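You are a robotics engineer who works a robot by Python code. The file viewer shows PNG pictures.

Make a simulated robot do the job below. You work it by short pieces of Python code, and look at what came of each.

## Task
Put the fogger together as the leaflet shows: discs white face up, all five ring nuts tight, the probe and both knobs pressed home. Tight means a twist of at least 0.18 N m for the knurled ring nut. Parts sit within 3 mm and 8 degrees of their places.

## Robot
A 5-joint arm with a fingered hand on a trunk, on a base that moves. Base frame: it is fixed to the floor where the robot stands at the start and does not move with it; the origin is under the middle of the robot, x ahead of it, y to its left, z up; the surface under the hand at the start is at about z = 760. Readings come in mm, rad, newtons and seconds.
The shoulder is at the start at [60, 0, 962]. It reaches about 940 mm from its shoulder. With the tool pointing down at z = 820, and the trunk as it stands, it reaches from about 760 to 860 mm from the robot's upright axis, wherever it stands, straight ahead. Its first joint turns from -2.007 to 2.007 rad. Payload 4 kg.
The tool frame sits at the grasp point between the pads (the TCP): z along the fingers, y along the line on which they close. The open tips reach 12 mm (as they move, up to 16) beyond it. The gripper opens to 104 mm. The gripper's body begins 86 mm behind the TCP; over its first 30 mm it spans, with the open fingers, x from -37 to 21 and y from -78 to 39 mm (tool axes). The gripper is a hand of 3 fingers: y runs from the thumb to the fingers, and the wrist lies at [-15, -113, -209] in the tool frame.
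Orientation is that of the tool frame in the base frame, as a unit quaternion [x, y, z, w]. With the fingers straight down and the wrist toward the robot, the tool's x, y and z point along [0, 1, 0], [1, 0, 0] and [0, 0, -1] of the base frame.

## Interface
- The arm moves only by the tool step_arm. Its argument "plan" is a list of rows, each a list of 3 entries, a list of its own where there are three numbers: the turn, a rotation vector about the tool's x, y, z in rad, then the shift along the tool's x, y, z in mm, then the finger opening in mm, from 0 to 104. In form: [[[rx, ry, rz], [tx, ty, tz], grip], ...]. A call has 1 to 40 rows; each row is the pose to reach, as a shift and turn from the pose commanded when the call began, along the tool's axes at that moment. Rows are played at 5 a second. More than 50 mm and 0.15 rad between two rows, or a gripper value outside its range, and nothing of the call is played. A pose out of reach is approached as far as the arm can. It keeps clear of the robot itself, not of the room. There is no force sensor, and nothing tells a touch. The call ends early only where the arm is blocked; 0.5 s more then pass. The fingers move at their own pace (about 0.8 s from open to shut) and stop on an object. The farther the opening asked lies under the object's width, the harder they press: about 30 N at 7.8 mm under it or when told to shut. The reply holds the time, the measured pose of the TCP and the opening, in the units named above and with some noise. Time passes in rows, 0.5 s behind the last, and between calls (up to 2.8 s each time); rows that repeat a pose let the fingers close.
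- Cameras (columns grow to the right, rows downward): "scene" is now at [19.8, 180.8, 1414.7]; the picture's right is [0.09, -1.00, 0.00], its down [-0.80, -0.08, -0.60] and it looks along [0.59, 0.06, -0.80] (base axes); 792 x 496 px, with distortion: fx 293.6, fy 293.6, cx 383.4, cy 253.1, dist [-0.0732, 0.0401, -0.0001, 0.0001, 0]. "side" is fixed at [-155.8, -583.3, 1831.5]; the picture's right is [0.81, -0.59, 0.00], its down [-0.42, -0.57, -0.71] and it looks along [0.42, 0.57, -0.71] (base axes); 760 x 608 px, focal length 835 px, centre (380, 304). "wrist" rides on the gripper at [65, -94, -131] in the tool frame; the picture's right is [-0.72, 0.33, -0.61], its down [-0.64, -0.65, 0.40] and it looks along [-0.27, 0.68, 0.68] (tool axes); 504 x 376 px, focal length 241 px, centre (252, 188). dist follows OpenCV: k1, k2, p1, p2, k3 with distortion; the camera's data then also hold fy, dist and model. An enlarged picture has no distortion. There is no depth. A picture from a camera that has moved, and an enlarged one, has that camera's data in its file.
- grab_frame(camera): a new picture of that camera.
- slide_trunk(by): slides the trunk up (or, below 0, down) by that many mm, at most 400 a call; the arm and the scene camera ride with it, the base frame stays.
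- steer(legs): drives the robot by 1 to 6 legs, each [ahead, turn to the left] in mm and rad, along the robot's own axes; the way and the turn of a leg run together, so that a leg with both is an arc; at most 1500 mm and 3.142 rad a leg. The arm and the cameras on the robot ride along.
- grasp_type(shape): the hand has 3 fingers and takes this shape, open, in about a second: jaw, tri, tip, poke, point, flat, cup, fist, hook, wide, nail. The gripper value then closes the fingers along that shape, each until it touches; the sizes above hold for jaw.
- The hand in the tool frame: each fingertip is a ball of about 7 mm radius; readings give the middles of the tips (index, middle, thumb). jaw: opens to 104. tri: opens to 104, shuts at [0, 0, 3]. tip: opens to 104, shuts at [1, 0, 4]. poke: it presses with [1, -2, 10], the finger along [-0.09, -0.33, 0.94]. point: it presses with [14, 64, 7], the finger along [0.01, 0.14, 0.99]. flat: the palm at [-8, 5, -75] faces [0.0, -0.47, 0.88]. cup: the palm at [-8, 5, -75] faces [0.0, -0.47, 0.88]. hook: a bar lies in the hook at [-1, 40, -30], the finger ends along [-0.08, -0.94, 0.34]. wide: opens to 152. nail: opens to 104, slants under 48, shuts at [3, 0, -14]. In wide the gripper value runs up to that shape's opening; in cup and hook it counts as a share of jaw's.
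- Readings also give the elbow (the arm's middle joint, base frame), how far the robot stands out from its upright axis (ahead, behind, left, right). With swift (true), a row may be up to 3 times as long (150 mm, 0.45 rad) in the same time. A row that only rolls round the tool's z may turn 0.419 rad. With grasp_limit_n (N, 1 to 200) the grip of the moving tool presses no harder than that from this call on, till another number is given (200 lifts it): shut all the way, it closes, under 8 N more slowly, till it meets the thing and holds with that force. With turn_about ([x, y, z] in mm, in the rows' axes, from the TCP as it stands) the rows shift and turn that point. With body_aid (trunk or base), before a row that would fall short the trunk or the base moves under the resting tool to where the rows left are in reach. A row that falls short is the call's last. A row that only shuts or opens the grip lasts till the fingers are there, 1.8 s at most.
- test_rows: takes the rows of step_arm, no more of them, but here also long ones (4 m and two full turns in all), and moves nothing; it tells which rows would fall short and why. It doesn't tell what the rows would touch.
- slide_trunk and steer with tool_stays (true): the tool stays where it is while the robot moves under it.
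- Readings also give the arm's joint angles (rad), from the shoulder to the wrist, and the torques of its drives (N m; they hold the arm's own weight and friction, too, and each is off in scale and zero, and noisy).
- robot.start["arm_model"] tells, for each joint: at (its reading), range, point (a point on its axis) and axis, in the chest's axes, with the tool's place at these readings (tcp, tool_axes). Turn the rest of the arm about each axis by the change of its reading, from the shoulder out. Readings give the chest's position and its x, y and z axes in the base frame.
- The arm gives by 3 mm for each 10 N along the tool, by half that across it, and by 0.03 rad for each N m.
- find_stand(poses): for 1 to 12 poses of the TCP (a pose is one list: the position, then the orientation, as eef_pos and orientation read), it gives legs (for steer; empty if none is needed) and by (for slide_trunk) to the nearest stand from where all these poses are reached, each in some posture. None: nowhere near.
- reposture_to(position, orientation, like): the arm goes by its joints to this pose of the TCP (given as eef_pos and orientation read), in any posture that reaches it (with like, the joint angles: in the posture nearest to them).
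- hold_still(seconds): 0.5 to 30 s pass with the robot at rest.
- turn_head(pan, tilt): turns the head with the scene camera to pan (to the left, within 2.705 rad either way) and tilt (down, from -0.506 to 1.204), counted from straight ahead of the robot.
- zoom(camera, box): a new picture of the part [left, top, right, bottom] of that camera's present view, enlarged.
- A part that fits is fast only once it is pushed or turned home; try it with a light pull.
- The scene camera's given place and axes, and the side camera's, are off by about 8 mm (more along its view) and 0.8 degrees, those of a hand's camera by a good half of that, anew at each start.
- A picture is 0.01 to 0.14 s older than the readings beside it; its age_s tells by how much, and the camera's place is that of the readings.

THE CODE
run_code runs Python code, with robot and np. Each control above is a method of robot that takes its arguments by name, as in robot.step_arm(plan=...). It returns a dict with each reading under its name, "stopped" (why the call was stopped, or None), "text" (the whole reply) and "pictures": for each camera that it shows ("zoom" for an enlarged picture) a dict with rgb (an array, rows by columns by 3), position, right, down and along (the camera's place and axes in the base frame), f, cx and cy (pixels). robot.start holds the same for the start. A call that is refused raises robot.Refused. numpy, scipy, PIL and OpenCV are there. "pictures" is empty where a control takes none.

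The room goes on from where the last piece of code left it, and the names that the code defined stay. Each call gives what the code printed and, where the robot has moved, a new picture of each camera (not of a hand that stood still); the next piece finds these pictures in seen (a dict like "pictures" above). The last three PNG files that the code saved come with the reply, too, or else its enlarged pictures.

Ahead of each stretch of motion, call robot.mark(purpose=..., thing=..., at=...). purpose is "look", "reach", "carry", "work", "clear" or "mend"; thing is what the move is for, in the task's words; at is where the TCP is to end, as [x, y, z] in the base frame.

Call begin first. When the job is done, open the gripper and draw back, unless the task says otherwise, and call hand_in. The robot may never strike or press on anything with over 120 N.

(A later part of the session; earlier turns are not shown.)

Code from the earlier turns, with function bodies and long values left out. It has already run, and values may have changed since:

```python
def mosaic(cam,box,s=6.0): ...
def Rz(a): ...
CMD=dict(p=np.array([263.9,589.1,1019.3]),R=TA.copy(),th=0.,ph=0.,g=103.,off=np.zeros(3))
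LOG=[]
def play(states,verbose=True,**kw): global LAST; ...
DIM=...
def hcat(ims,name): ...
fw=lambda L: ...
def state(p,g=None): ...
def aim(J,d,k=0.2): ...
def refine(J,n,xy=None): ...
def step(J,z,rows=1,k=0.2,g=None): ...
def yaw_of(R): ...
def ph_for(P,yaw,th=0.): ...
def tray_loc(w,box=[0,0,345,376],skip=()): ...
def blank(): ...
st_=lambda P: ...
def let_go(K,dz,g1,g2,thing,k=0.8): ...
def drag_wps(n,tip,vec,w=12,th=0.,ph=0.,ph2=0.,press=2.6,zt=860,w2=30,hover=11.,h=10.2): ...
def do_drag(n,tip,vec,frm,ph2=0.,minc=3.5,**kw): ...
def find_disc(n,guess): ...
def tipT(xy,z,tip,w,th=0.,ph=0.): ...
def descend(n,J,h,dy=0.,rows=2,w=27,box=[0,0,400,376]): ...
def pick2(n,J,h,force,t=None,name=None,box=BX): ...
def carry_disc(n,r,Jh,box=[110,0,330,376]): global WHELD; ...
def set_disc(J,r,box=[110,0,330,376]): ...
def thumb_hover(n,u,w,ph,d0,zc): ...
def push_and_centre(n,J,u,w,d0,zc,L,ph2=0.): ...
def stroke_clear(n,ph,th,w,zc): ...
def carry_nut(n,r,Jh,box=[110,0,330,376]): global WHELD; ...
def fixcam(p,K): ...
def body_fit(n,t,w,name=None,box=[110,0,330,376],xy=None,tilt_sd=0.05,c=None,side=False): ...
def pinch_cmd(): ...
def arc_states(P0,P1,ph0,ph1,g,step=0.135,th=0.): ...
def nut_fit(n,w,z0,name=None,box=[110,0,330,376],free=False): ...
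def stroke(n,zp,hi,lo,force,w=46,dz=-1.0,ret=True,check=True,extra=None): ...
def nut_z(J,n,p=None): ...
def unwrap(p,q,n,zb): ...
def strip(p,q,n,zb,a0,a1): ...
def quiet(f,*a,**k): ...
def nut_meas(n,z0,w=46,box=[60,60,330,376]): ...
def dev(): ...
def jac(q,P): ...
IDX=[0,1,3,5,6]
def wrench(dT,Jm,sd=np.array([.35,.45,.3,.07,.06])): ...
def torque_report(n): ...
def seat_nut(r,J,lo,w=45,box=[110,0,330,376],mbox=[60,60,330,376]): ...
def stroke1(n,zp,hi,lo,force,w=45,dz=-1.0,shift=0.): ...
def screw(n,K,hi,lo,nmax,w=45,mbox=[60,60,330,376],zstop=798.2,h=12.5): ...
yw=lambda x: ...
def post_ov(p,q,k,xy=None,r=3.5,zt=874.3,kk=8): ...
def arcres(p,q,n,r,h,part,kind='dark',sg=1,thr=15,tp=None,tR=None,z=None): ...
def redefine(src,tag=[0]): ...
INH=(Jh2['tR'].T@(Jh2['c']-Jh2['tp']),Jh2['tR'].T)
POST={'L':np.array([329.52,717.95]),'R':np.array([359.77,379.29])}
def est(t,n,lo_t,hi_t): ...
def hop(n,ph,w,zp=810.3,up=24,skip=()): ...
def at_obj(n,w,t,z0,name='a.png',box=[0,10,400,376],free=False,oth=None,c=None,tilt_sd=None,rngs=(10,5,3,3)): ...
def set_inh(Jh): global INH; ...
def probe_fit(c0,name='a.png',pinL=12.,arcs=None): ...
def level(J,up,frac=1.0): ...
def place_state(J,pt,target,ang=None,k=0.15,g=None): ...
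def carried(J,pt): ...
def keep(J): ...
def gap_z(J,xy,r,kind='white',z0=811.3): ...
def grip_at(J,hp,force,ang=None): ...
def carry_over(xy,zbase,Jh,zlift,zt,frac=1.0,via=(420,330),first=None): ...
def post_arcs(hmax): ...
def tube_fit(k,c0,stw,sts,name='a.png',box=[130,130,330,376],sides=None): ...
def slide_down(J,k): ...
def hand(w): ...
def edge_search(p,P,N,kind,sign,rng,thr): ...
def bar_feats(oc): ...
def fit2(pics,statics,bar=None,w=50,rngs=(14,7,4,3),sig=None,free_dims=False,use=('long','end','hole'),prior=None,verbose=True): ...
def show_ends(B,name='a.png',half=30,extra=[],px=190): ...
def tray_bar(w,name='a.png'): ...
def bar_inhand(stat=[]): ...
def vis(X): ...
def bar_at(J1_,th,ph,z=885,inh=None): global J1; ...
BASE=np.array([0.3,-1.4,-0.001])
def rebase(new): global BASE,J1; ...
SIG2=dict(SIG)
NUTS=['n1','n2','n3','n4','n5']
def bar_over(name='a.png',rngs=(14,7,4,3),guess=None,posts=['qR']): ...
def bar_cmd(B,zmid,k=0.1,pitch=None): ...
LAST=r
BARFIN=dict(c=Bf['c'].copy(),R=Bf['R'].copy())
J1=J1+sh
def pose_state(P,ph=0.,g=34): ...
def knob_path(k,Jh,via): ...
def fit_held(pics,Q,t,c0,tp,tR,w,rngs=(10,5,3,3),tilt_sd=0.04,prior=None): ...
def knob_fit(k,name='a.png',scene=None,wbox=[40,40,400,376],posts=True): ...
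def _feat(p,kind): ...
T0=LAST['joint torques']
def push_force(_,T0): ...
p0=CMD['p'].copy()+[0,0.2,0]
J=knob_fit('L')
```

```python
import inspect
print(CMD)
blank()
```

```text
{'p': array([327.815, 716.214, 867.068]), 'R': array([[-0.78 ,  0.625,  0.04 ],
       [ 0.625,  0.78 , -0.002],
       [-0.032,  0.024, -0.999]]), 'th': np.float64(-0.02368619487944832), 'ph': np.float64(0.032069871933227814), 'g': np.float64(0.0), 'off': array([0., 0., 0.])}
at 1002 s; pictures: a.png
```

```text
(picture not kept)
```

```python
robot.mark(purpose='work',thing='knob',at=[329.5,718,873.5])
p=CMD['p'].copy()
play(np.array([state(p+[0.1,0.2,-2.5]),state(p+[0.2,0.3,-5]),state(p+[0.2,0.4,-7])]))
J=knob_fit('L'); F=push_force(0,T0)
print(J['tp'], J['tR'].T@(J['c']-J['tp']))
```

```text
n=3 t=1003.0 cmd=[328.015 716.614 860.068] err=[-0.215  0.986 13.432] rot=[-0.01   0.002 -0.   ] w=17.2 tips=[0.4, 14.8, 2.8],[2.0, -13.5, 1.7] tq=[0.66, -5.53, 2.8, 2.55, 0.04, 1.35, 0.12] chest=963.2
  fit {'wr:n1': (35, 0.23), 'wr:n2': (12, 0.25), 'wr:long1': (12, 0.39), 'wr:end1': (5, 1.11), 'si:n1': (29, 0.06), 'si:n2': (29, 0.09), 'si:n3': (27, 0.06), 'si:n4': (27, 0.02), 'si:n5': (28, 0.11), 'si:long1': (48, 0.77), 'si:long-1': (48, 0.96), 'si:end-1': (14, 0.61)}
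  true TCP [329.139 717.188 874.746] - cmd [ 1.123  0.574 14.677] rot [-0.012  0.    -0.002]
  bar [345.154 548.067 862.118] +- [0.046 0.049 0.048] yaw 95.08 pitch 0.07 roll -0.14 +- [0.017 0.017 0.016] in tool [-117.595 -122.659   12.01 ] dims 
  held [329.406 717.644 863.651] +- [0.231 0.166 0.167] tilt [-0.139 -1.116] n [60, 50] res 0.33 in tool [ 0.431  0.125 11.098]
  knob off post [-0.114 -0.306] base z 863.65
  force on the hand [-0.617 -0.773 21.86 ]
[329.139 717.188 874.746] [ 0.431  0.125 11.098]
at 1003 s; pictures: scene, wrist, side, a.png
```

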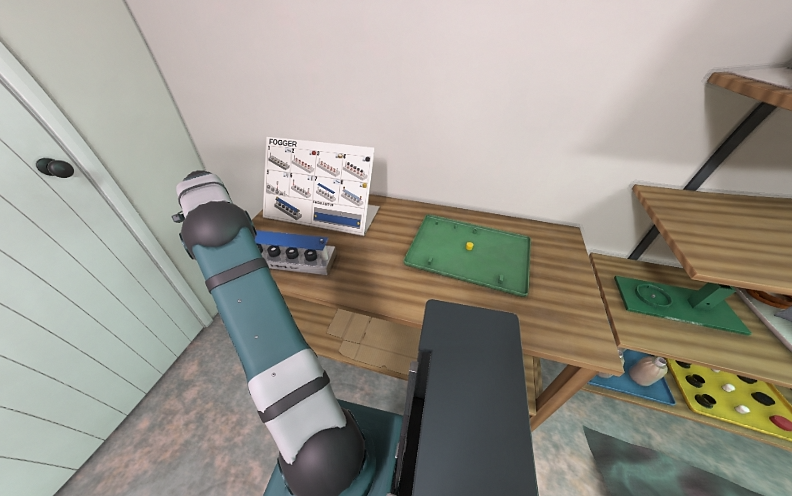

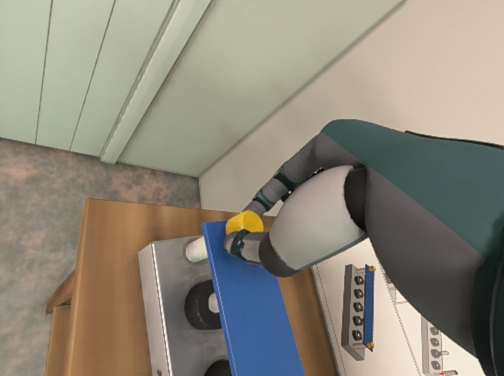

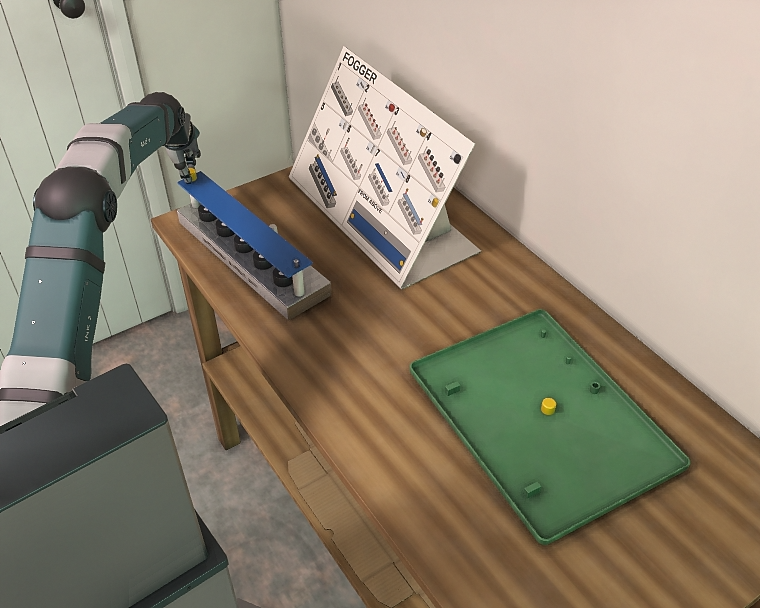

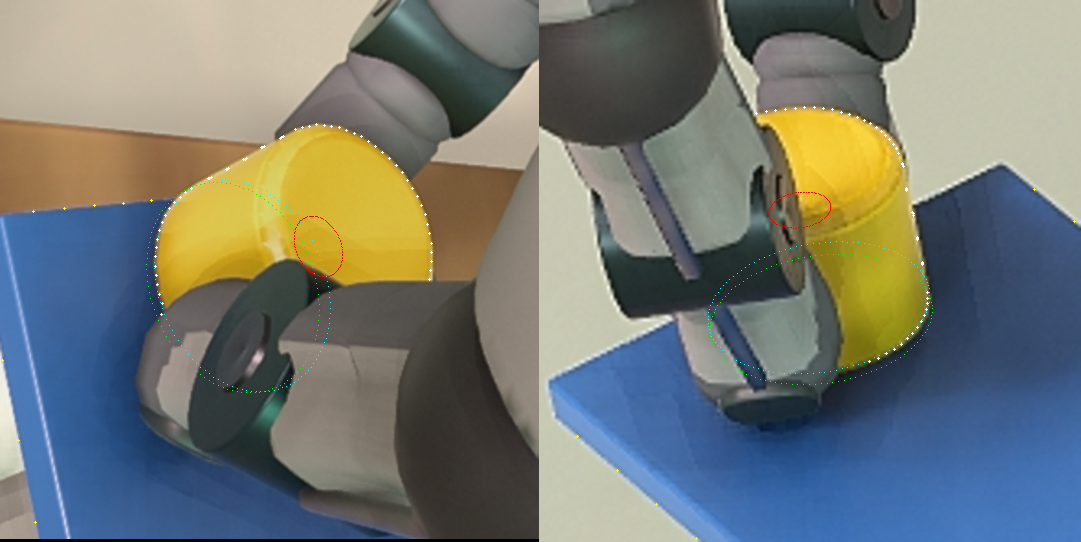

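```python
from PIL import Image
ims=[]
for cam,box in [('side',[385,175,445,245]),('side',[280,245,315,280]),('scene',[335,178,372,210]),('scene',[268,192,310,226])]:
    z=robot.zoom(camera=cam,box=box)['pictures']['zoom']
    im=Image.fromarray(z['rgb']); im=im.resize((int(im.width*500/im.height),500),Image.LANCZOS); ims.append(im)
W=sum(i.width for i in ims[:2]); W2=sum(i.width for i in ims[2:])
o=Image.new('RGB',(max(W,W2),1000)); x=0
for i in ims[:2]: o.paste(i,(x,0)); x+=i.width
x=0
for i in ims[2:]: o.paste(i,(x,500)); x+=i.width
o.save('a.png')
for L in LOG[-8:]: print(L['time_s'],np.round(L['cp'],1),L['eef_pos'],L['width'],L['fingertips'])
print(DIM)
```

```text
991.9 [556.1  53.4 782.8] [557.5, 54.7, 786.0] 35.5 [[1.4, 23.6, 4.2], [-9.4, -3.6, -47.1], [0.4, -25.6, 2.9]]
993.8 [555.   52.1 777.7] [557.2, 54.6, 780.2] 19.0 [[1.3, 15.9, 2.6], [-9.0, -2.8, -52.0], [0.7, -15.1, 2.7]]
998.8 [327.2 716.2 894. ] [325.0, 717.3, 893.8] 19.0 [[1.3, 15.9, 2.6], [-9.3, -2.2, -58.9], [0.7, -14.1, 1.9]]
999.7 [329.9 715.9 889.5] [330.0, 717.4, 890.3] 19.0 [[1.3, 15.9, 2.6], [-9.3, -2.2, -58.9], [0.7, -14.1, 1.9]]
1000.4 [329.3 716.2 883.1] [329.5, 717.2, 887.5] 19.0 [[1.3, 15.9, 2.6], [-9.3, -2.2, -58.9], [0.7, -14.1, 1.9]]
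1001.1 [327.8 716.  883.1] [328.0, 717.7, 883.8] 19.0 [[1.3, 15.9, 2.6], [-9.3, -2.2, -58.9], [0.7, -14.1, 1.9]]
1002.2 [327.8 716.2 867.1] [327.5, 716.5, 873.8] 17.1 [[0.4, 14.8, 2.8], [-9.3, -2.2, -58.9], [2.0, -13.5, 1.7]]
1003.0 [328.  716.6 860.1] [327.8, 717.6, 873.5] 17.2 [[0.4, 14.8, 2.8], [-9.3, -2.2, -58.9], [2.0, -13.5, 1.7]]
{'cupR': np.float64(12.225209456776385), 'cupH': np.float64(9.978273073449813), 'cupRi': 10.4, 'discR': 9.55, 'discH': np.float64(8.446755663052798), 'discW': np.float64(7.81417162492763), 'nutR': np.float64(18.85273851766966), 'nutH': np.float64(19.091748753013537), 'nutC': 8.3, 'knobR': 11.0, 'knobH': np.float64(16.359842068702616), 'tubeR': np.float64(9.012235852248473), 'tubeH': np.float64(59.72808413757011), 'tubeRi': 4.6, 'ringR': np.float64(14.885315906802846), 'ringH': np.float64(5.897071428930743), 'ringRi': 14.3, 'zero': 0.0, 'floor': np.float64(764.3920094750385), 'top': np.float64(797.2819097828456), 'R0': np.float64(6.840174181252994), 'R2': np.float64(7.975646303987029), 'nsR': 18.0, 'nsH': 19.95, 'nsB': -0.57, 'nsRb': 18.88, 'sockR': 7.92, 'sockH': 13.9, 'postR': 3.9, 'postRt': 3.05, 'postH': 78.0, 'h-14': -14.0, 'h-13': -13.0, 'h-12': -12.0, 'h-11': -11.0, 'h-10': -10.0, 'h-9': -9.0, 'h-8': -8.0, 'h-7': -7.0, 'h-6': -6.0, 'h-5': -5.0, 'h-4': -4.0, 'h-3': -3.0, 'h-2': -2.0, 'h-1': -1.0, 'h0': 0.0, 'h1': 1.0, 'h2': 2.0, 'h3': 3.0, 'h4': 4.0, 'h5': 5.0, 'h6': 6.0, 'h7': 7.0, 'h8': 8.0, 'h9': 9.0, 'h10': 10.0, 'h11': 11.0, 'h12': 12.0, 'h13': 13.0, 'h14': 14.0, 'h15': 15.0, 'h16': 16.0, 'h17': 17.0, 'h18': 18.0, 'h19': 19.0, 'h20': 20.0, 'h21': 21.0, 'h22': 22.0, 'h23': 23.0, 'h24': 24.0, 'h25': 25.0, 'h26': 26.0, 'h27': 27.0, 'h28': 28.0, 'h29': 29.0, 'h30': 30.0, 'h31': 31.0, 'h32': 32.0, 'h33': 33.0, 'h34': 34.0, 'h35': 35.0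, 'h36': 36.0, 'h37': 37.0, 'h38': 38.0, 'h39': 39.0, 'h40': 40.0, 'h41': 41.0, 'h42': 42.0, 'h43': 43.0, 'h44': 44.0, 'h45': 45.0, 'h46': 46.0, 'h47': 47.0, 'h48': 48.0, 'h49': 49.0, 'h50': 50.0, 'h51': 51.0, 'h52': 52.0, 'h53': 53.0, 'h54': 54.0, 'h55': 55.0, 'h56': 56.0, 'h57': 57.0, 'h58': 58.0, 'h59': 59.0, 'h60': 60.0, 'h61': 61.0, 'prR': 8.04, 'prRt': 7.4, 'prH': 27.1, 'pinR': 3.9, 'h62': 62.0, 'h63': 63.0, 'h64': 64.0, 'h65': 65.0, 'h66': 66.0, 'h67': 67.0, 'h68': 68.0, 'h69': 69.0, 'h70': 70.0, 'h71': 71.0, 'h72': 72.0, 'h73': 73.0, 'h74': 74.0, 'h75': 75.0, 'h76': 76.0, 'h77': 77.0, 'h78': 78.0, 'h79': 79.0}
at 1003 s; pictures: a.png
```

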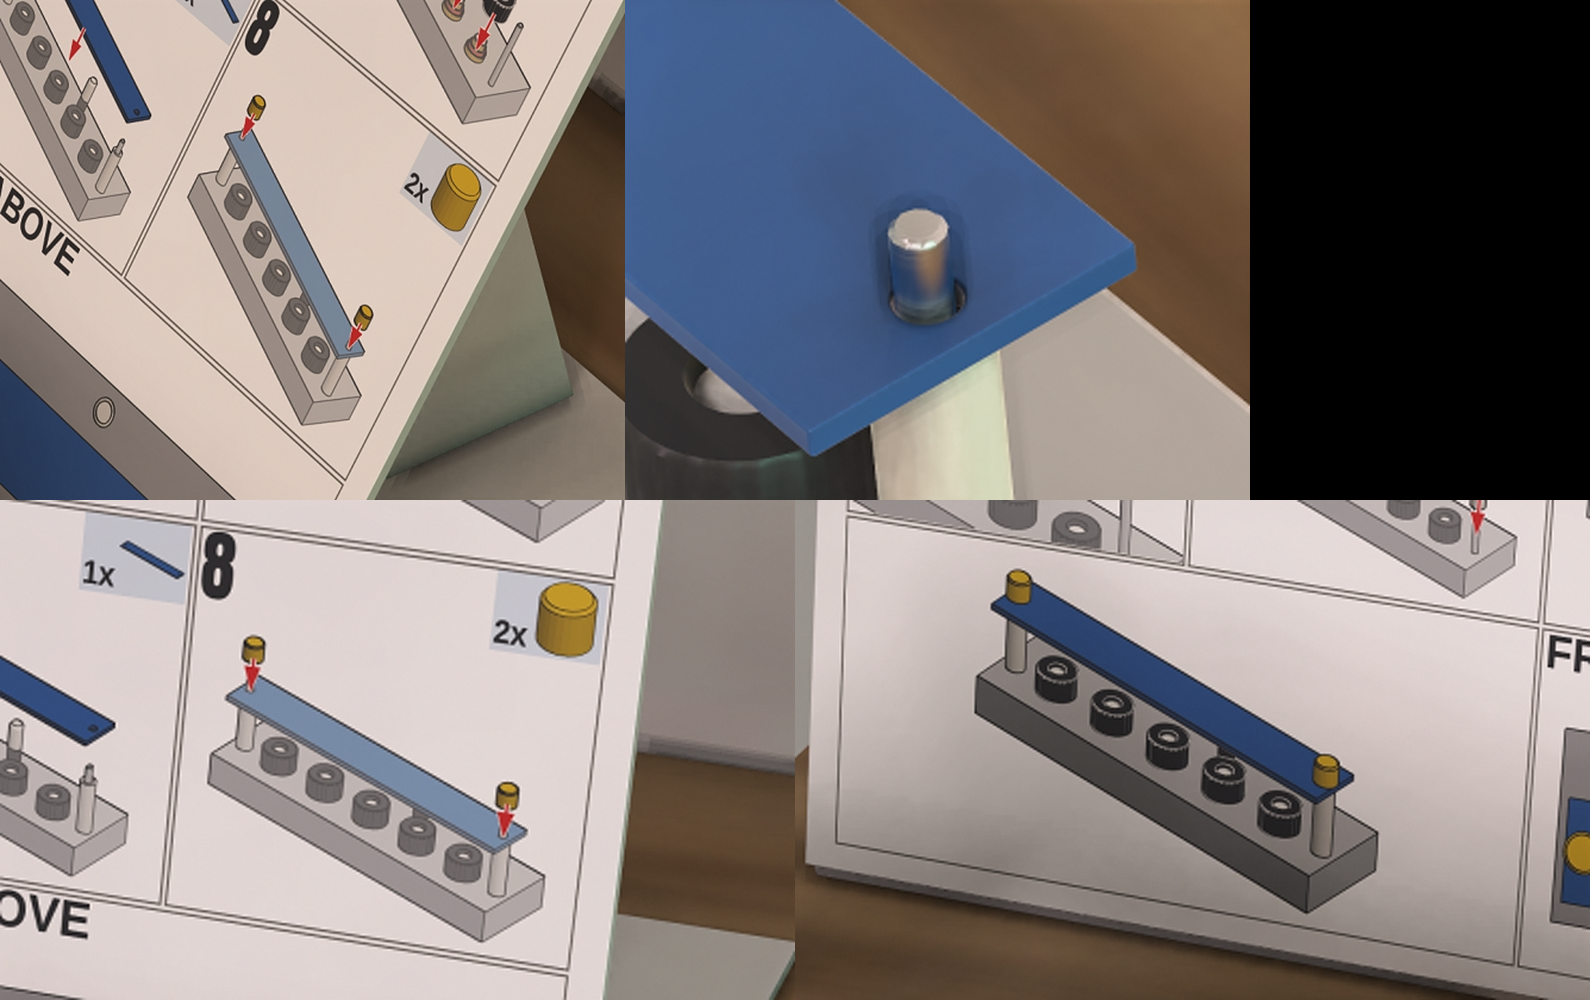

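```python
p=CMD['p'].copy()
play(np.array([state(p+[0.0,0.1,-2.5]),state(p+[0.0,0.2,-5]),state(p+[0.0,0.3,-7])]))
J=knob_fit('L'); F=push_force(0,T0)
print(J['tp'], J['tR'].T@(J['c']-J['tp']))
```

```text
n=3 t=1003.8 cmd=[328.015 716.914 853.068] err=[-0.615  0.686 20.132] rot=[-0.013  0.     0.002] w=17.2 tips=[1.1, 13.9, 3.0],[2.0, -13.5, 1.7] tq=[-1.03, 1.48, 2.63, 5.55, 0.13, 2.09, 0.08] chest=962.6
  fit {'wr:n1': (35, 0.28), 'wr:n2': (12, 0.28), 'wr:long1': (12, 0.73), 'wr:end1': (5, 1.02), 'si:n1': (29, 0.09), 'si:n2': (29, 0.13), 'si:n3': (27, 0.05), 'si:n4': (27, 0.06), 'si:n5': (29, 0.11), 'si:long1': (48, 1.07), 'si:long-1': (48, 1.72), 'si:end-1': (13, 1.12)}
  true TCP [328.929 717.174 874.444] - cmd [ 0.914  0.26  21.375] rot [-0.015  0.002  0.   ]
  bar [345.139 548.064 862.107] +- [0.048 0.049 0.049] yaw 95.09 pitch 0.07 roll -0.14 +- [0.017 0.017 0.017] in tool [-118.011 -122.314   11.211] dims 
  held [329.445 717.618 863.764] +- [0.237 0.171 0.172] tilt [-0.16  -1.146] n [60, 50] res 0.37 in tool [ 0.196  0.26  10.696]
  knob off post [-0.075 -0.332] base z 863.76
  force on the hand [-0.08  -3.429 30.632]
[328.929 717.174 874.444] [ 0.196  0.26  10.696]
at 1004 s; pictures: scene, wrist, side, a.png
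```

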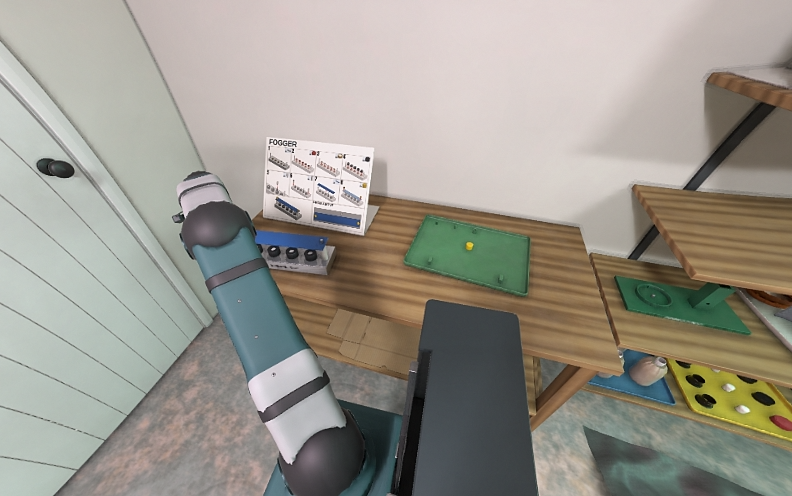

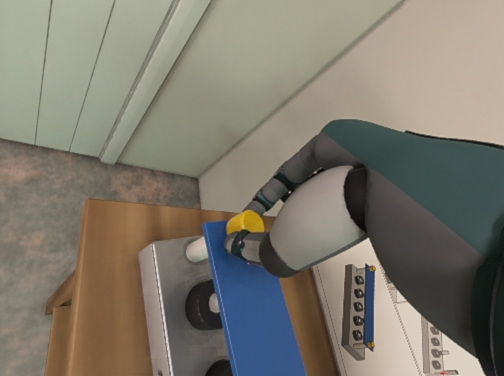

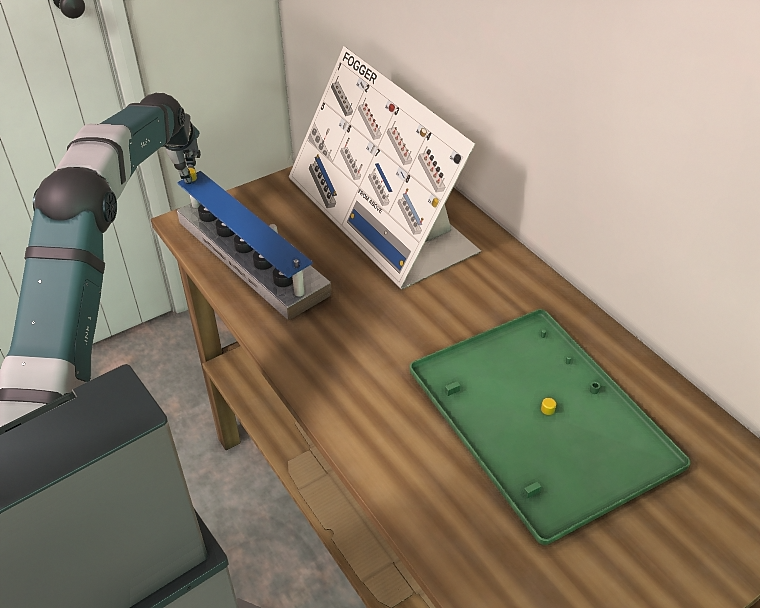

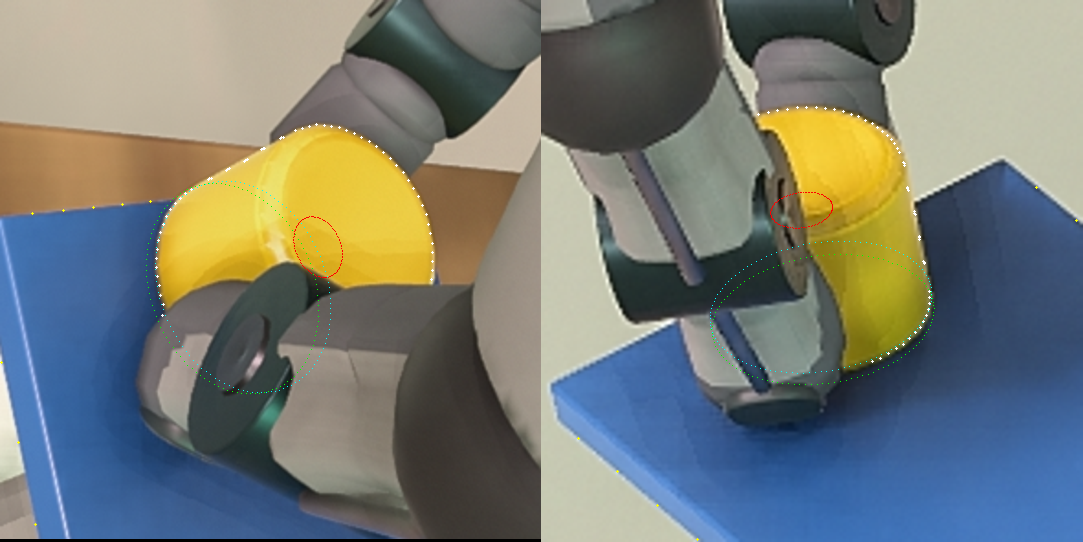

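```python
pics=[mosaic('wrist',[40,40,400,376],s=4),mosaic('side',[160,150,335,305],s=6),mosaic('scene',[245,222,340,282],s=6)]
K=fit2(pics,dict(wrist=NUTS,side=NUTS,scene=NUTS),bar=(BARFIN['c'],BARFIN['R']),w=20,sig=SIG2,rngs=(20,10,5,3),use=('long','end'))
z=robot.zoom(camera='side',box=[170,160,215,205])['pictures']['zoom']; z2=robot.zoom(camera='wrist',box=[180,195,290,290])['pictures']['zoom']
hcat([Image.fromarray(z['rgb']).resize((700,700)),Image.fromarray(z2['rgb']).resize((810,700))],'a.png')
```

```text
  fit {'wr:n1': (35, 0.14), 'wr:n2': (12, 0.18), 'wr:long1': (12, 0.25), 'wr:end1': (5, 0.06), 'wr:long-1': (6, 0.11), 'si:n1': (28, 0.08), 'si:n2': (28, 0.12), 'si:n3': (26, 0.06), 'si:n4': (26, 0.04), 'si:n5': (29, 0.1), 'si:long1': (48, 0.19), 'si:long-1': (48, 0.06), 'si:end-1': (14, 0.07), 'sc:n2': (13, 0.19), 'sc:n3': (45, 0.07), 'sc:n4': (44, 0.06), 'sc:n5': (43, 0.08), 'sc:long1': (29, 0.06), 'sc:long-1': (32, 0.07), 'sc:end-1': (14, 0.07)}
  true TCP [328.736 717.246 874.226] - cmd [ 0.721  0.332 21.158] rot [-0.016 -0.001 -0.   ]
  bar [344.827 548.144 862.67 ] +- [0.305 0.227 0.454] yaw 95.16 pitch 0.19 roll -2.36 +- [0.126 0.208 0.086] in tool [-117.855 -122.413   10.636] dims
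at 1004 s; pictures: a.png
```

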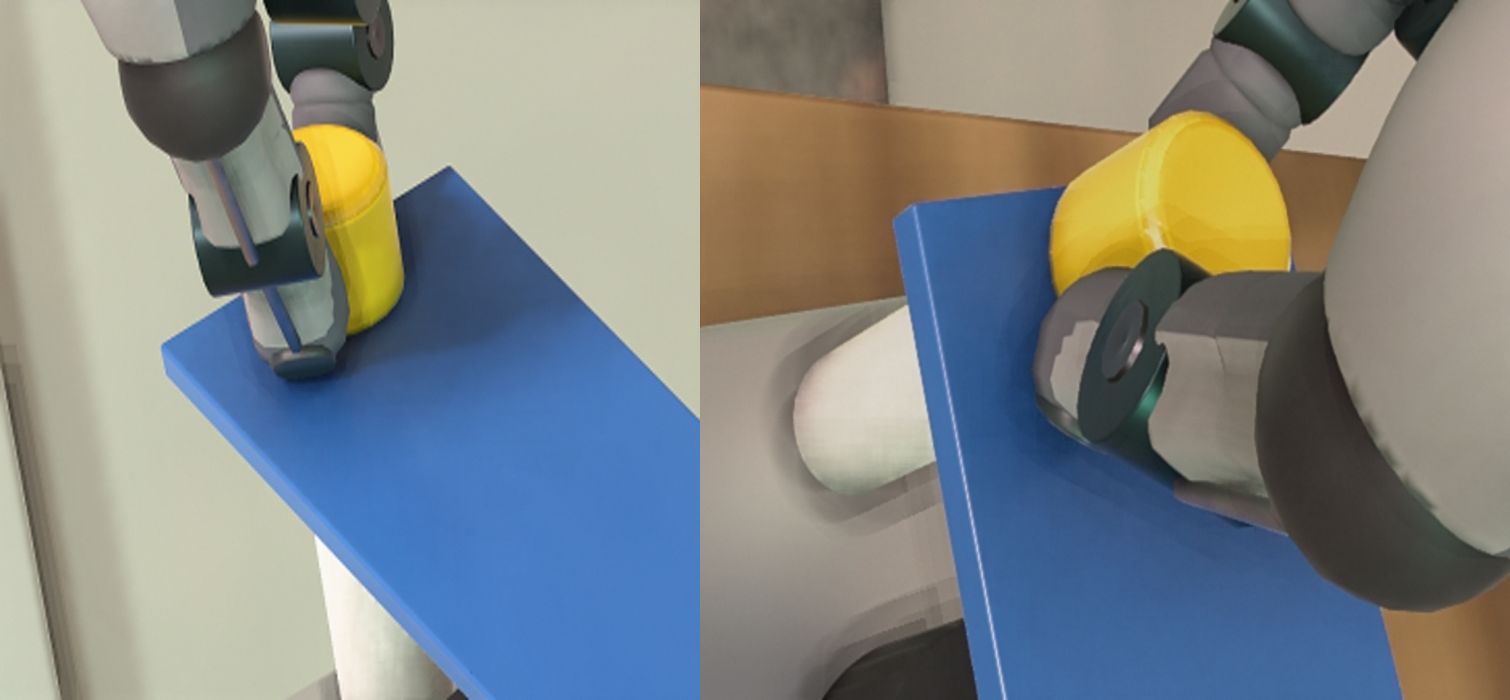

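```python
robot.mark(purpose='mend',thing='knob',at=[329.1,717.6,879.2])
p=CMD['p'].copy(); xy=np.array([328.3,716.5])
play(np.array([state(np.r_[p[:2],860.]),state(np.r_[p[:2],868.]),state(np.r_[p[:2],873.]),state(np.r_[p[:2],873.],28),state(np.r_[xy,877.],28),state(np.r_[xy,878.4],28)]))
pics=[mosaic('wrist',[40,40,400,376],s=4),mosaic('side',[160,150,335,305],s=6),mosaic('scene',[245,222,340,282],s=6)]
K=fit2(pics,dict(wrist=NUTS,side=NUTS,scene=NUTS),bar=(BARFIN['c'],BARFIN['R']),w=28,sig=SIG2,rngs=(20,10,5,3),use=('long','end'))
INH=(CMD['R'].T@(np.r_[POST['L'],863.5]-K['tp']),INH[1])
J=knob_fit('L')
```

```text
n=6 t=1006.1 cmd=[328.3 716.5 878.4] err=[ 0.5  0.2 -0.5] rot=[ 0.003 -0.003 -0.002] w=29.9 tips=[0.4, 20.4, 4.8],[1.1, -22.2, 3.2] tq=[0.79, -21.39, 2.95, -8.01, 0.02, -0.99, 0.15] chest=962.1
  fit {'wr:n1': (35, 0.15), 'wr:n2': (12, 0.13), 'wr:long1': (12, 0.28), 'wr:end1': (5, 0.14), 'wr:long-1': (6, 0.25), 'si:n1': (29, 0.06), 'si:n2': (29, 0.12), 'si:n3': (27, 0.07), 'si:n4': (27, 0.05), 'si:n5': (29, 0.09), 'si:long1': (48, 0.16), 'si:end1': (4, 0.36), 'si:long-1': (48, 0.03), 'si:end-1': (14, 0.05), 'sc:n2': (12, 0.05), 'sc:n3': (46, 0.08), 'sc:n4': (45, 0.07), 'sc:n5': (44, 0.09), 'sc:long1': (28, 0.06), 'sc:long-1': (32, 0.05), 'sc:end-1': (14, 0.08)}
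  true TCP [330.814 717.535 878.976] - cmd [2.514 1.035 0.576] rot [ 0.    -0.003 -0.002]
  bar [345.309 548.096 861.962] +- [0.204 0.228 0.293] yaw 95.11 pitch 0.10 roll -0.12 +- [0.065 0.177 0.052] in tool [-116.507 -123.704   18.243] dims 
  fit {'wr:n1': (35, 0.14), 'wr:n2': (12, 0.1), 'wr:long1': (12, 0.28), 'wr:end1': (5, 0.18), 'wr:long-1': (6, 0.17), 'si:n1': (29, 0.06), 'si:n2': (29, 0.13), 'si:n3': (27, 0.06), 'si:n4': (27, 0.07), 'si:n5': (29, 0.1), 'si:long1': (48, 0.12), 'si:end1': (5, 0.36), 'si:long-1': (48, 0.08), 'si:end-1': (14, 0.45)}
  true TCP [330.792 717.526 879.001] - cmd [2.492 1.026 0.601] rot [-0.    -0.003 -0.002]
  bar [345.179 548.05  862.115] +- [0.044 0.048 0.046] yaw 95.08 pitch 0.07 roll -0.13 +- [0.016 0.017 0.016] in tool [-116.442 -123.807   18.097] dims 
  held [329.365 717.718 863.487] +- [0.206 0.154 0.15 ] tilt [ 0.397 -1.27 ] n [70, 48] res 0.27 in tool [ 1.783 -1.108 15.439]
  knob off post [-0.155 -0.232] base z 863.49
at 1006 s; pictures: scene, wrist, side, a.png
```

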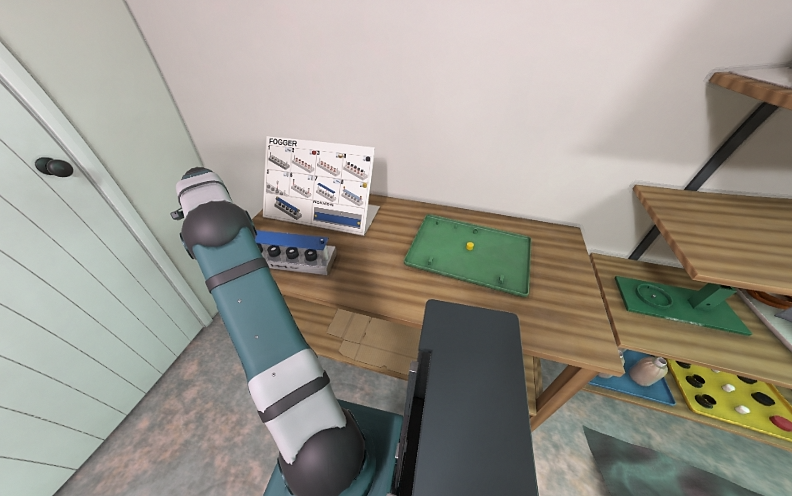

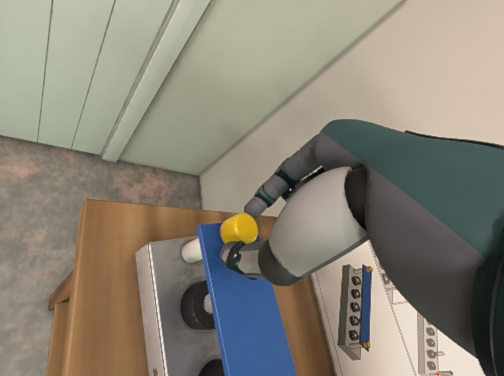

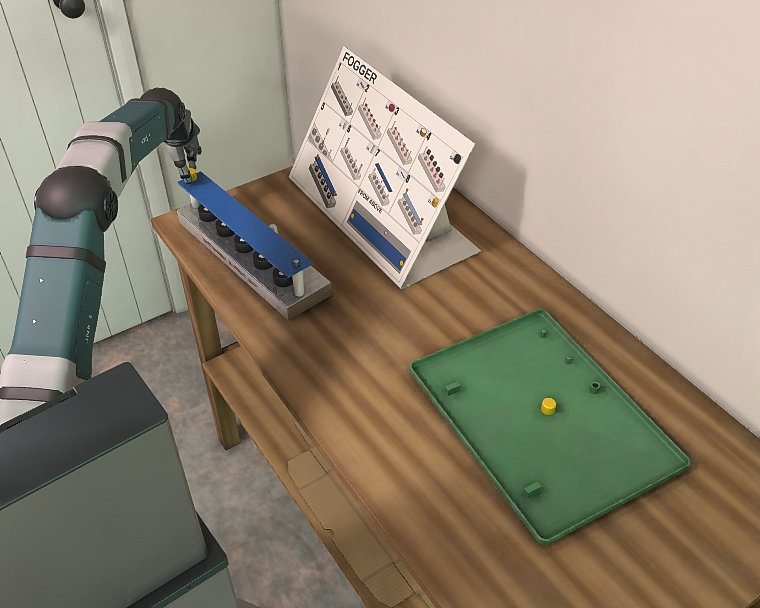

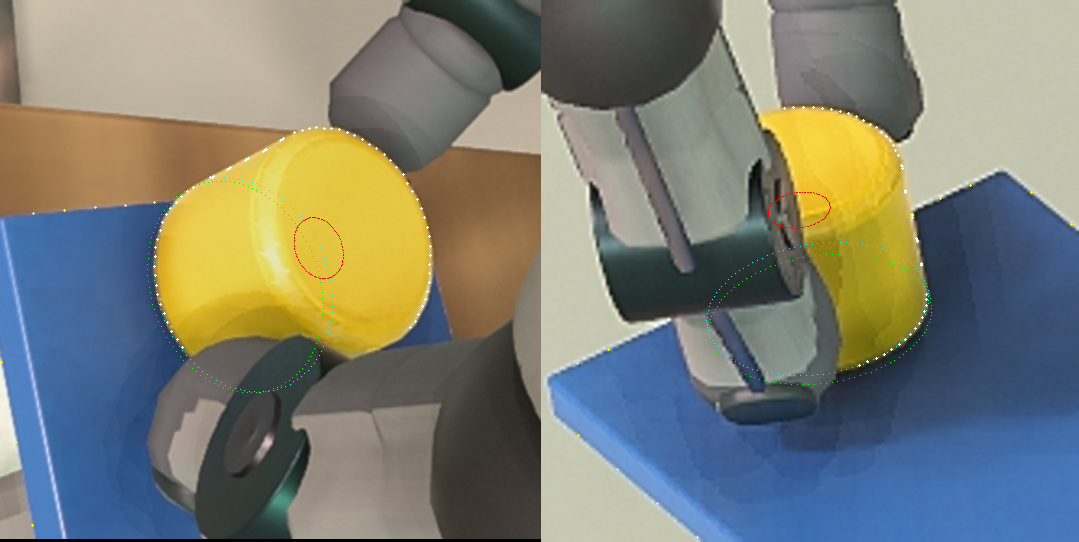

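```python
robot.mark(purpose='work',thing='knob',at=[329.1,717.6,877.5])
p=CMD['p']+[-1.4,-0.2,0]
play(np.array([state(p),state(p,0)]),grasp_limit_n=30)
INH=(CMD['R'].T@(np.r_[POST['L'],863.5]-np.array([329.3,717.4,879])),INH[1])
J=knob_fit('L'); T0=LAST['joint torques']
```

```text
n=2 t=1007.6 cmd=[326.9 716.3 878.4] err=[ 1.4  0.2 -1.1] rot=[ 0.003 -0.003 -0.   ] w=12.2 tips=[-0.1, 13.4, 3.2],[-0.1, -15.2, 2.3] tq=[0.2, -23.59, 2.62, -8.11, 0.03, -0.88, 0.15] chest=962.1
  fit {'wr:n1': (35, 0.13), 'wr:n2': (12, 0.18), 'wr:long1': (12, 0.24), 'wr:end1': (5, 0.09), 'wr:long-1': (6, 0.17), 'si:n1': (29, 0.07), 'si:n2': (29, 0.13), 'si:n3': (27, 0.06), 'si:n4': (27, 0.08), 'si:n5': (29, 0.09), 'si:long1': (48, 0.12), 'si:end1': (4, 0.36), 'si:long-1': (48, 0.09), 'si:end-1': (14, 0.44)}
  true TCP [329.511 717.174 878.335] - cmd [ 2.611  0.874 -0.065] rot [ 0.001 -0.001 -0.002]
  bar [345.19  548.043 862.119] +- [0.044 0.048 0.046] yaw 95.08 pitch 0.07 roll -0.13 +- [0.016 0.017 0.016] in tool [-117.102 -122.88    17.368] dims 
  held [329.249 717.544 863.559] +- [0.203 0.155 0.152] tilt [ 0.056 -0.874] n [63, 47] res 0.25 in tool [ 0.923 -0.202 14.753]
  knob off post [-0.271 -0.406] base z 863.56
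at 1008 s; pictures: scene, wrist, side, a.png
```

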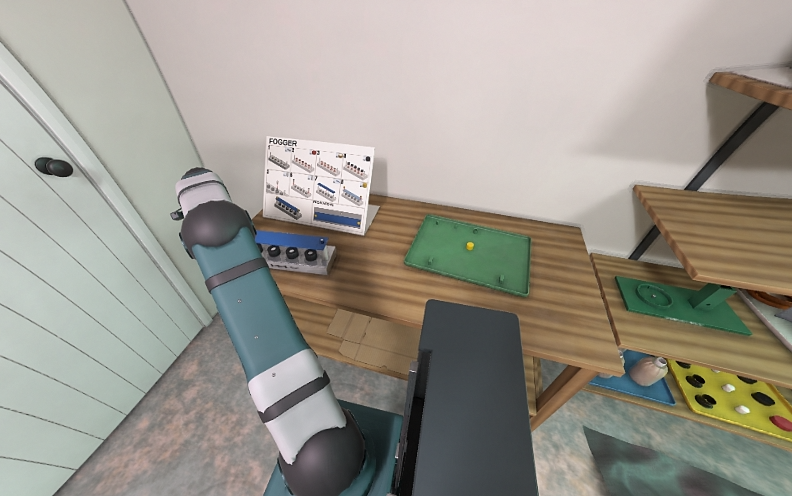

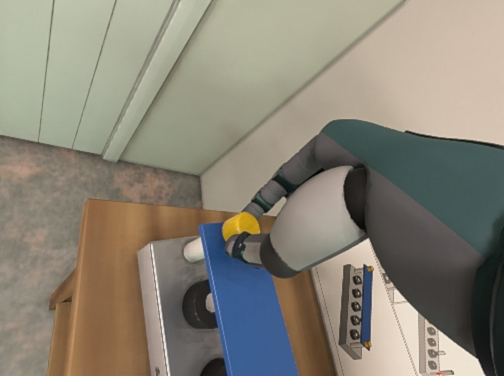

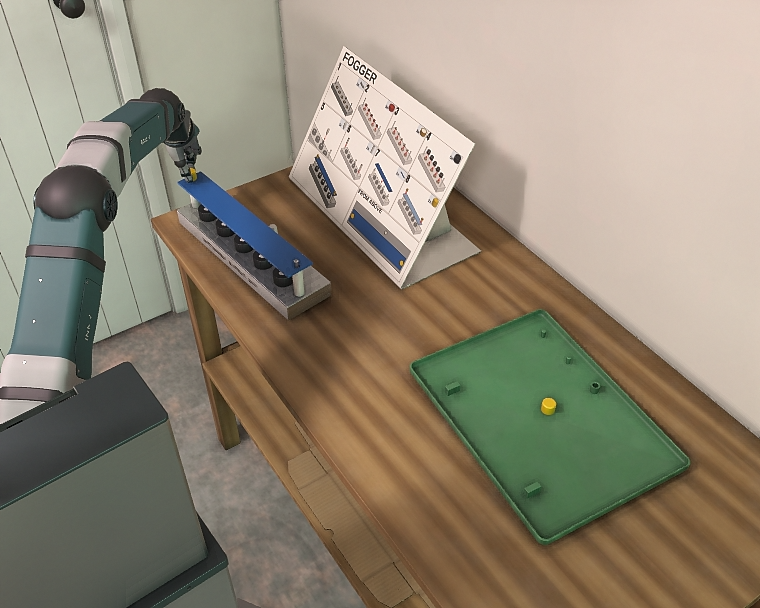

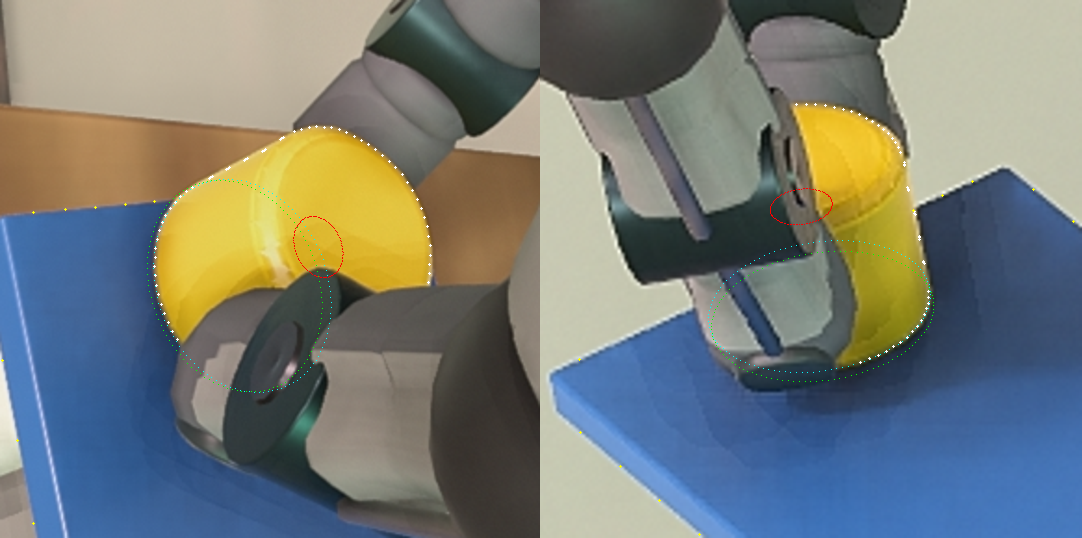

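```python
p=CMD['p'].copy()
play(np.array([state(p+[0.3*i,0.1*i,-4.75*i]) for i in range(1,5)]))
J=knob_fit('L'); F=push_force(0,T0)
```

```text
n=4 t=1008.7 cmd=[328.1 716.7 859.4] err=[ 0.2  1.4 16.1] rot=[-0.017 -0.    -0.   ] w=13.0 tips=[0.3, 13.7, 4.0],[-0.1, -15.2, 2.3] tq=[-1.2, -5.49, 2.57, 2.47, 0.03, 1.61, 0.08] chest=961.3
  fit {'wr:n1': (35, 0.11), 'wr:n2': (12, 0.24), 'wr:long1': (12, 0.21), 'wr:end1': (5, 0.2), 'wr:long-1': (6, 0.34), 'si:n1': (29, 0.09), 'si:n2': (29, 0.13), 'si:n3': (27, 0.07), 'si:n4': (27, 0.08), 'si:n5': (29, 0.09), 'si:long1': (48, 0.11), 'si:end1': (3, 0.28), 'si:long-1': (48, 0.08), 'si:end-1': (14, 0.42)}
  true TCP [329.678 717.783 875.841] - cmd [ 1.578  1.083 16.441] rot [-0.018 -0.001 -0.002]
  bar [345.182 548.041 862.116] +- [0.044 0.048 0.046] yaw 95.08 pitch 0.07 roll -0.13 +- [0.016 0.017 0.016] in tool [-117.514 -123.598   12.446] dims 
  held [329.304 717.592 863.534] +- [0.211 0.161 0.155] tilt [-0.027 -1.   ] n [61, 47] res 0.28 in tool [ 0.577 -0.896 12.267]
  knob off post [-0.216 -0.358] base z 863.53
  force on the hand [ 0.21  -2.72  24.232]
at 1009 s; pictures: scene, wrist, side, a.png
```

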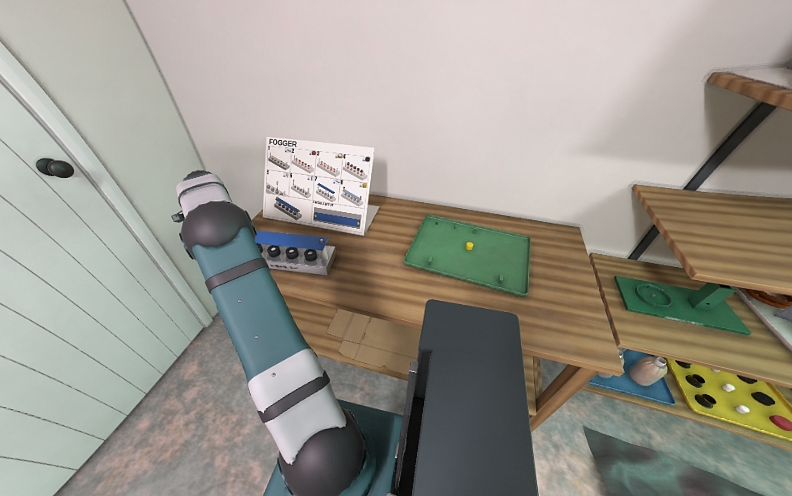

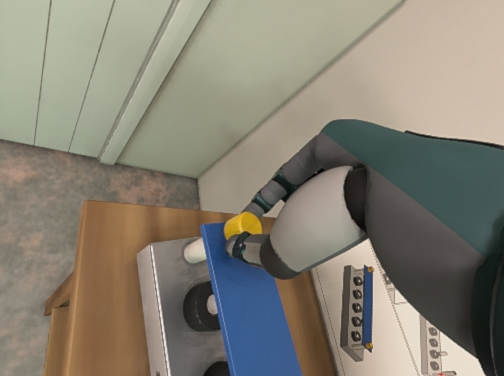

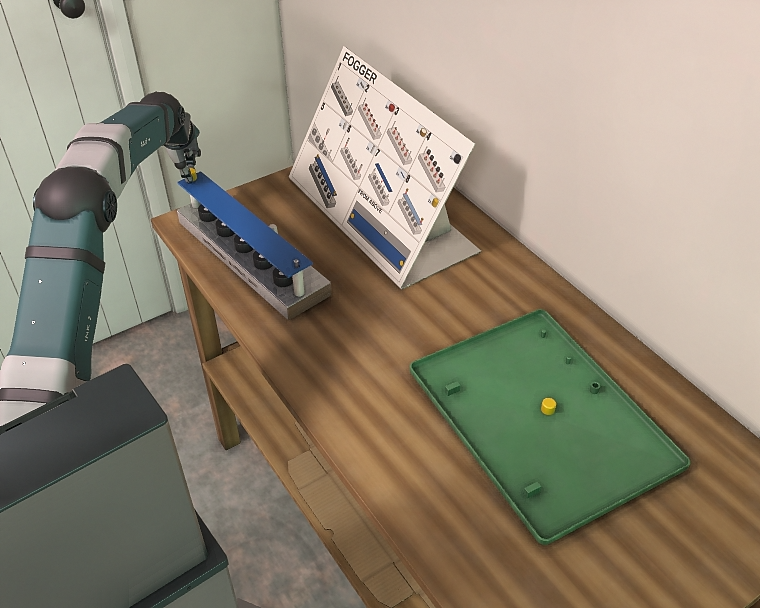

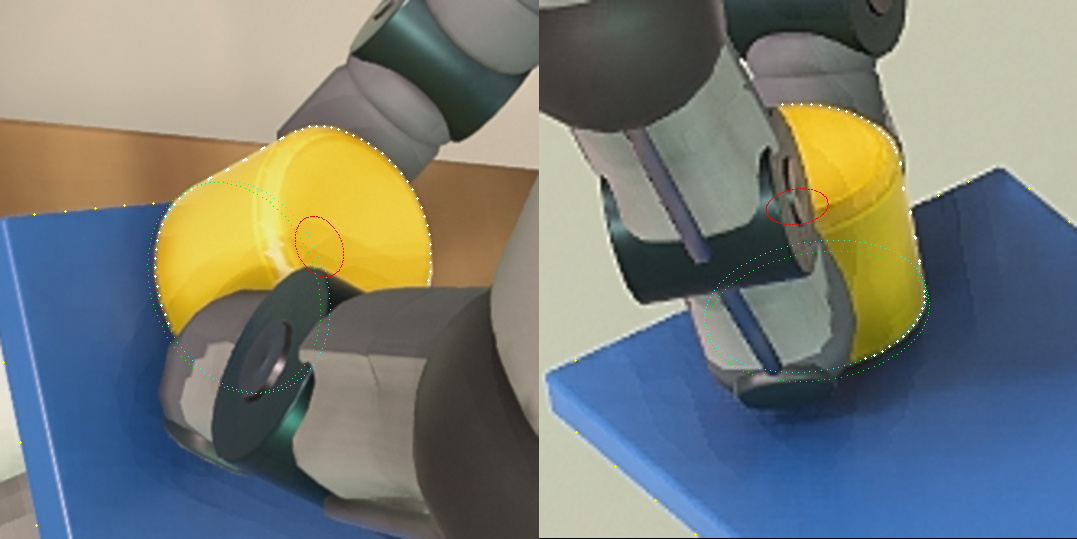

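```python
p=CMD['p'].copy()
play(np.array([state(np.r_[p[:2]+[-0.4,-0.1],867.]),state(np.r_[p[:2]+[-0.8,-0.2],874.]),state(np.r_[p[:2]+[-1.0,-0.3],878.5]),state(np.r_[p[:2]+[-1.0,-0.3],881.])]))
J=knob_fit('L'); F=push_force(0,T0)
```

```text
n=4 t=1009.8 cmd=[327.1 716.4 881. ] err=[ 1.4  1.6 -4. ] rot=[ 0.004 -0.001 -0.002] w=12.3 tips=[1.0, 13.5, 4.7],[-0.1, -15.2, 2.3] tq=[-0.63, -27.21, 3.11, -10.05, -0.03, -0.66, 0.26] chest=962.0
  fit {'wr:n1': (35, 0.13), 'wr:n2': (12, 0.11), 'wr:long1': (12, 0.17), 'wr:end1': (5, 0.08), 'wr:long-1': (6, 0.24), 'si:n1': (29, 0.08), 'si:n2': (29, 0.13), 'si:n3': (27, 0.07), 'si:n4': (27, 0.08), 'si:n5': (29, 0.1), 'si:long1': (48, 0.12), 'si:end1': (4, 0.35), 'si:long-1': (48, 0.09), 'si:end-1': (14, 0.44)}
  true TCP [329.548 717.948 877.48 ] - cmd [ 2.448  1.548 -3.52 ] rot [-0.    -0.    -0.001]
  bar [345.186 548.047 862.118] +- [0.044 0.048 0.046] yaw 95.08 pitch 0.07 roll -0.13 +- [0.016 0.017 0.016] in tool [-117.669 -123.437   16.251] dims 
  held [329.293 717.597 863.545] +- [0.207 0.156 0.154] tilt [-0.046 -0.957] n [62, 47] res 0.27 in tool [ 0.434 -0.767 13.914]
  knob off post [-0.227 -0.353] base z 863.55
  force on the hand [ 3.67   2.466 -5.867]
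at 1010 s; pictures: scene, wrist, side, a.png
```

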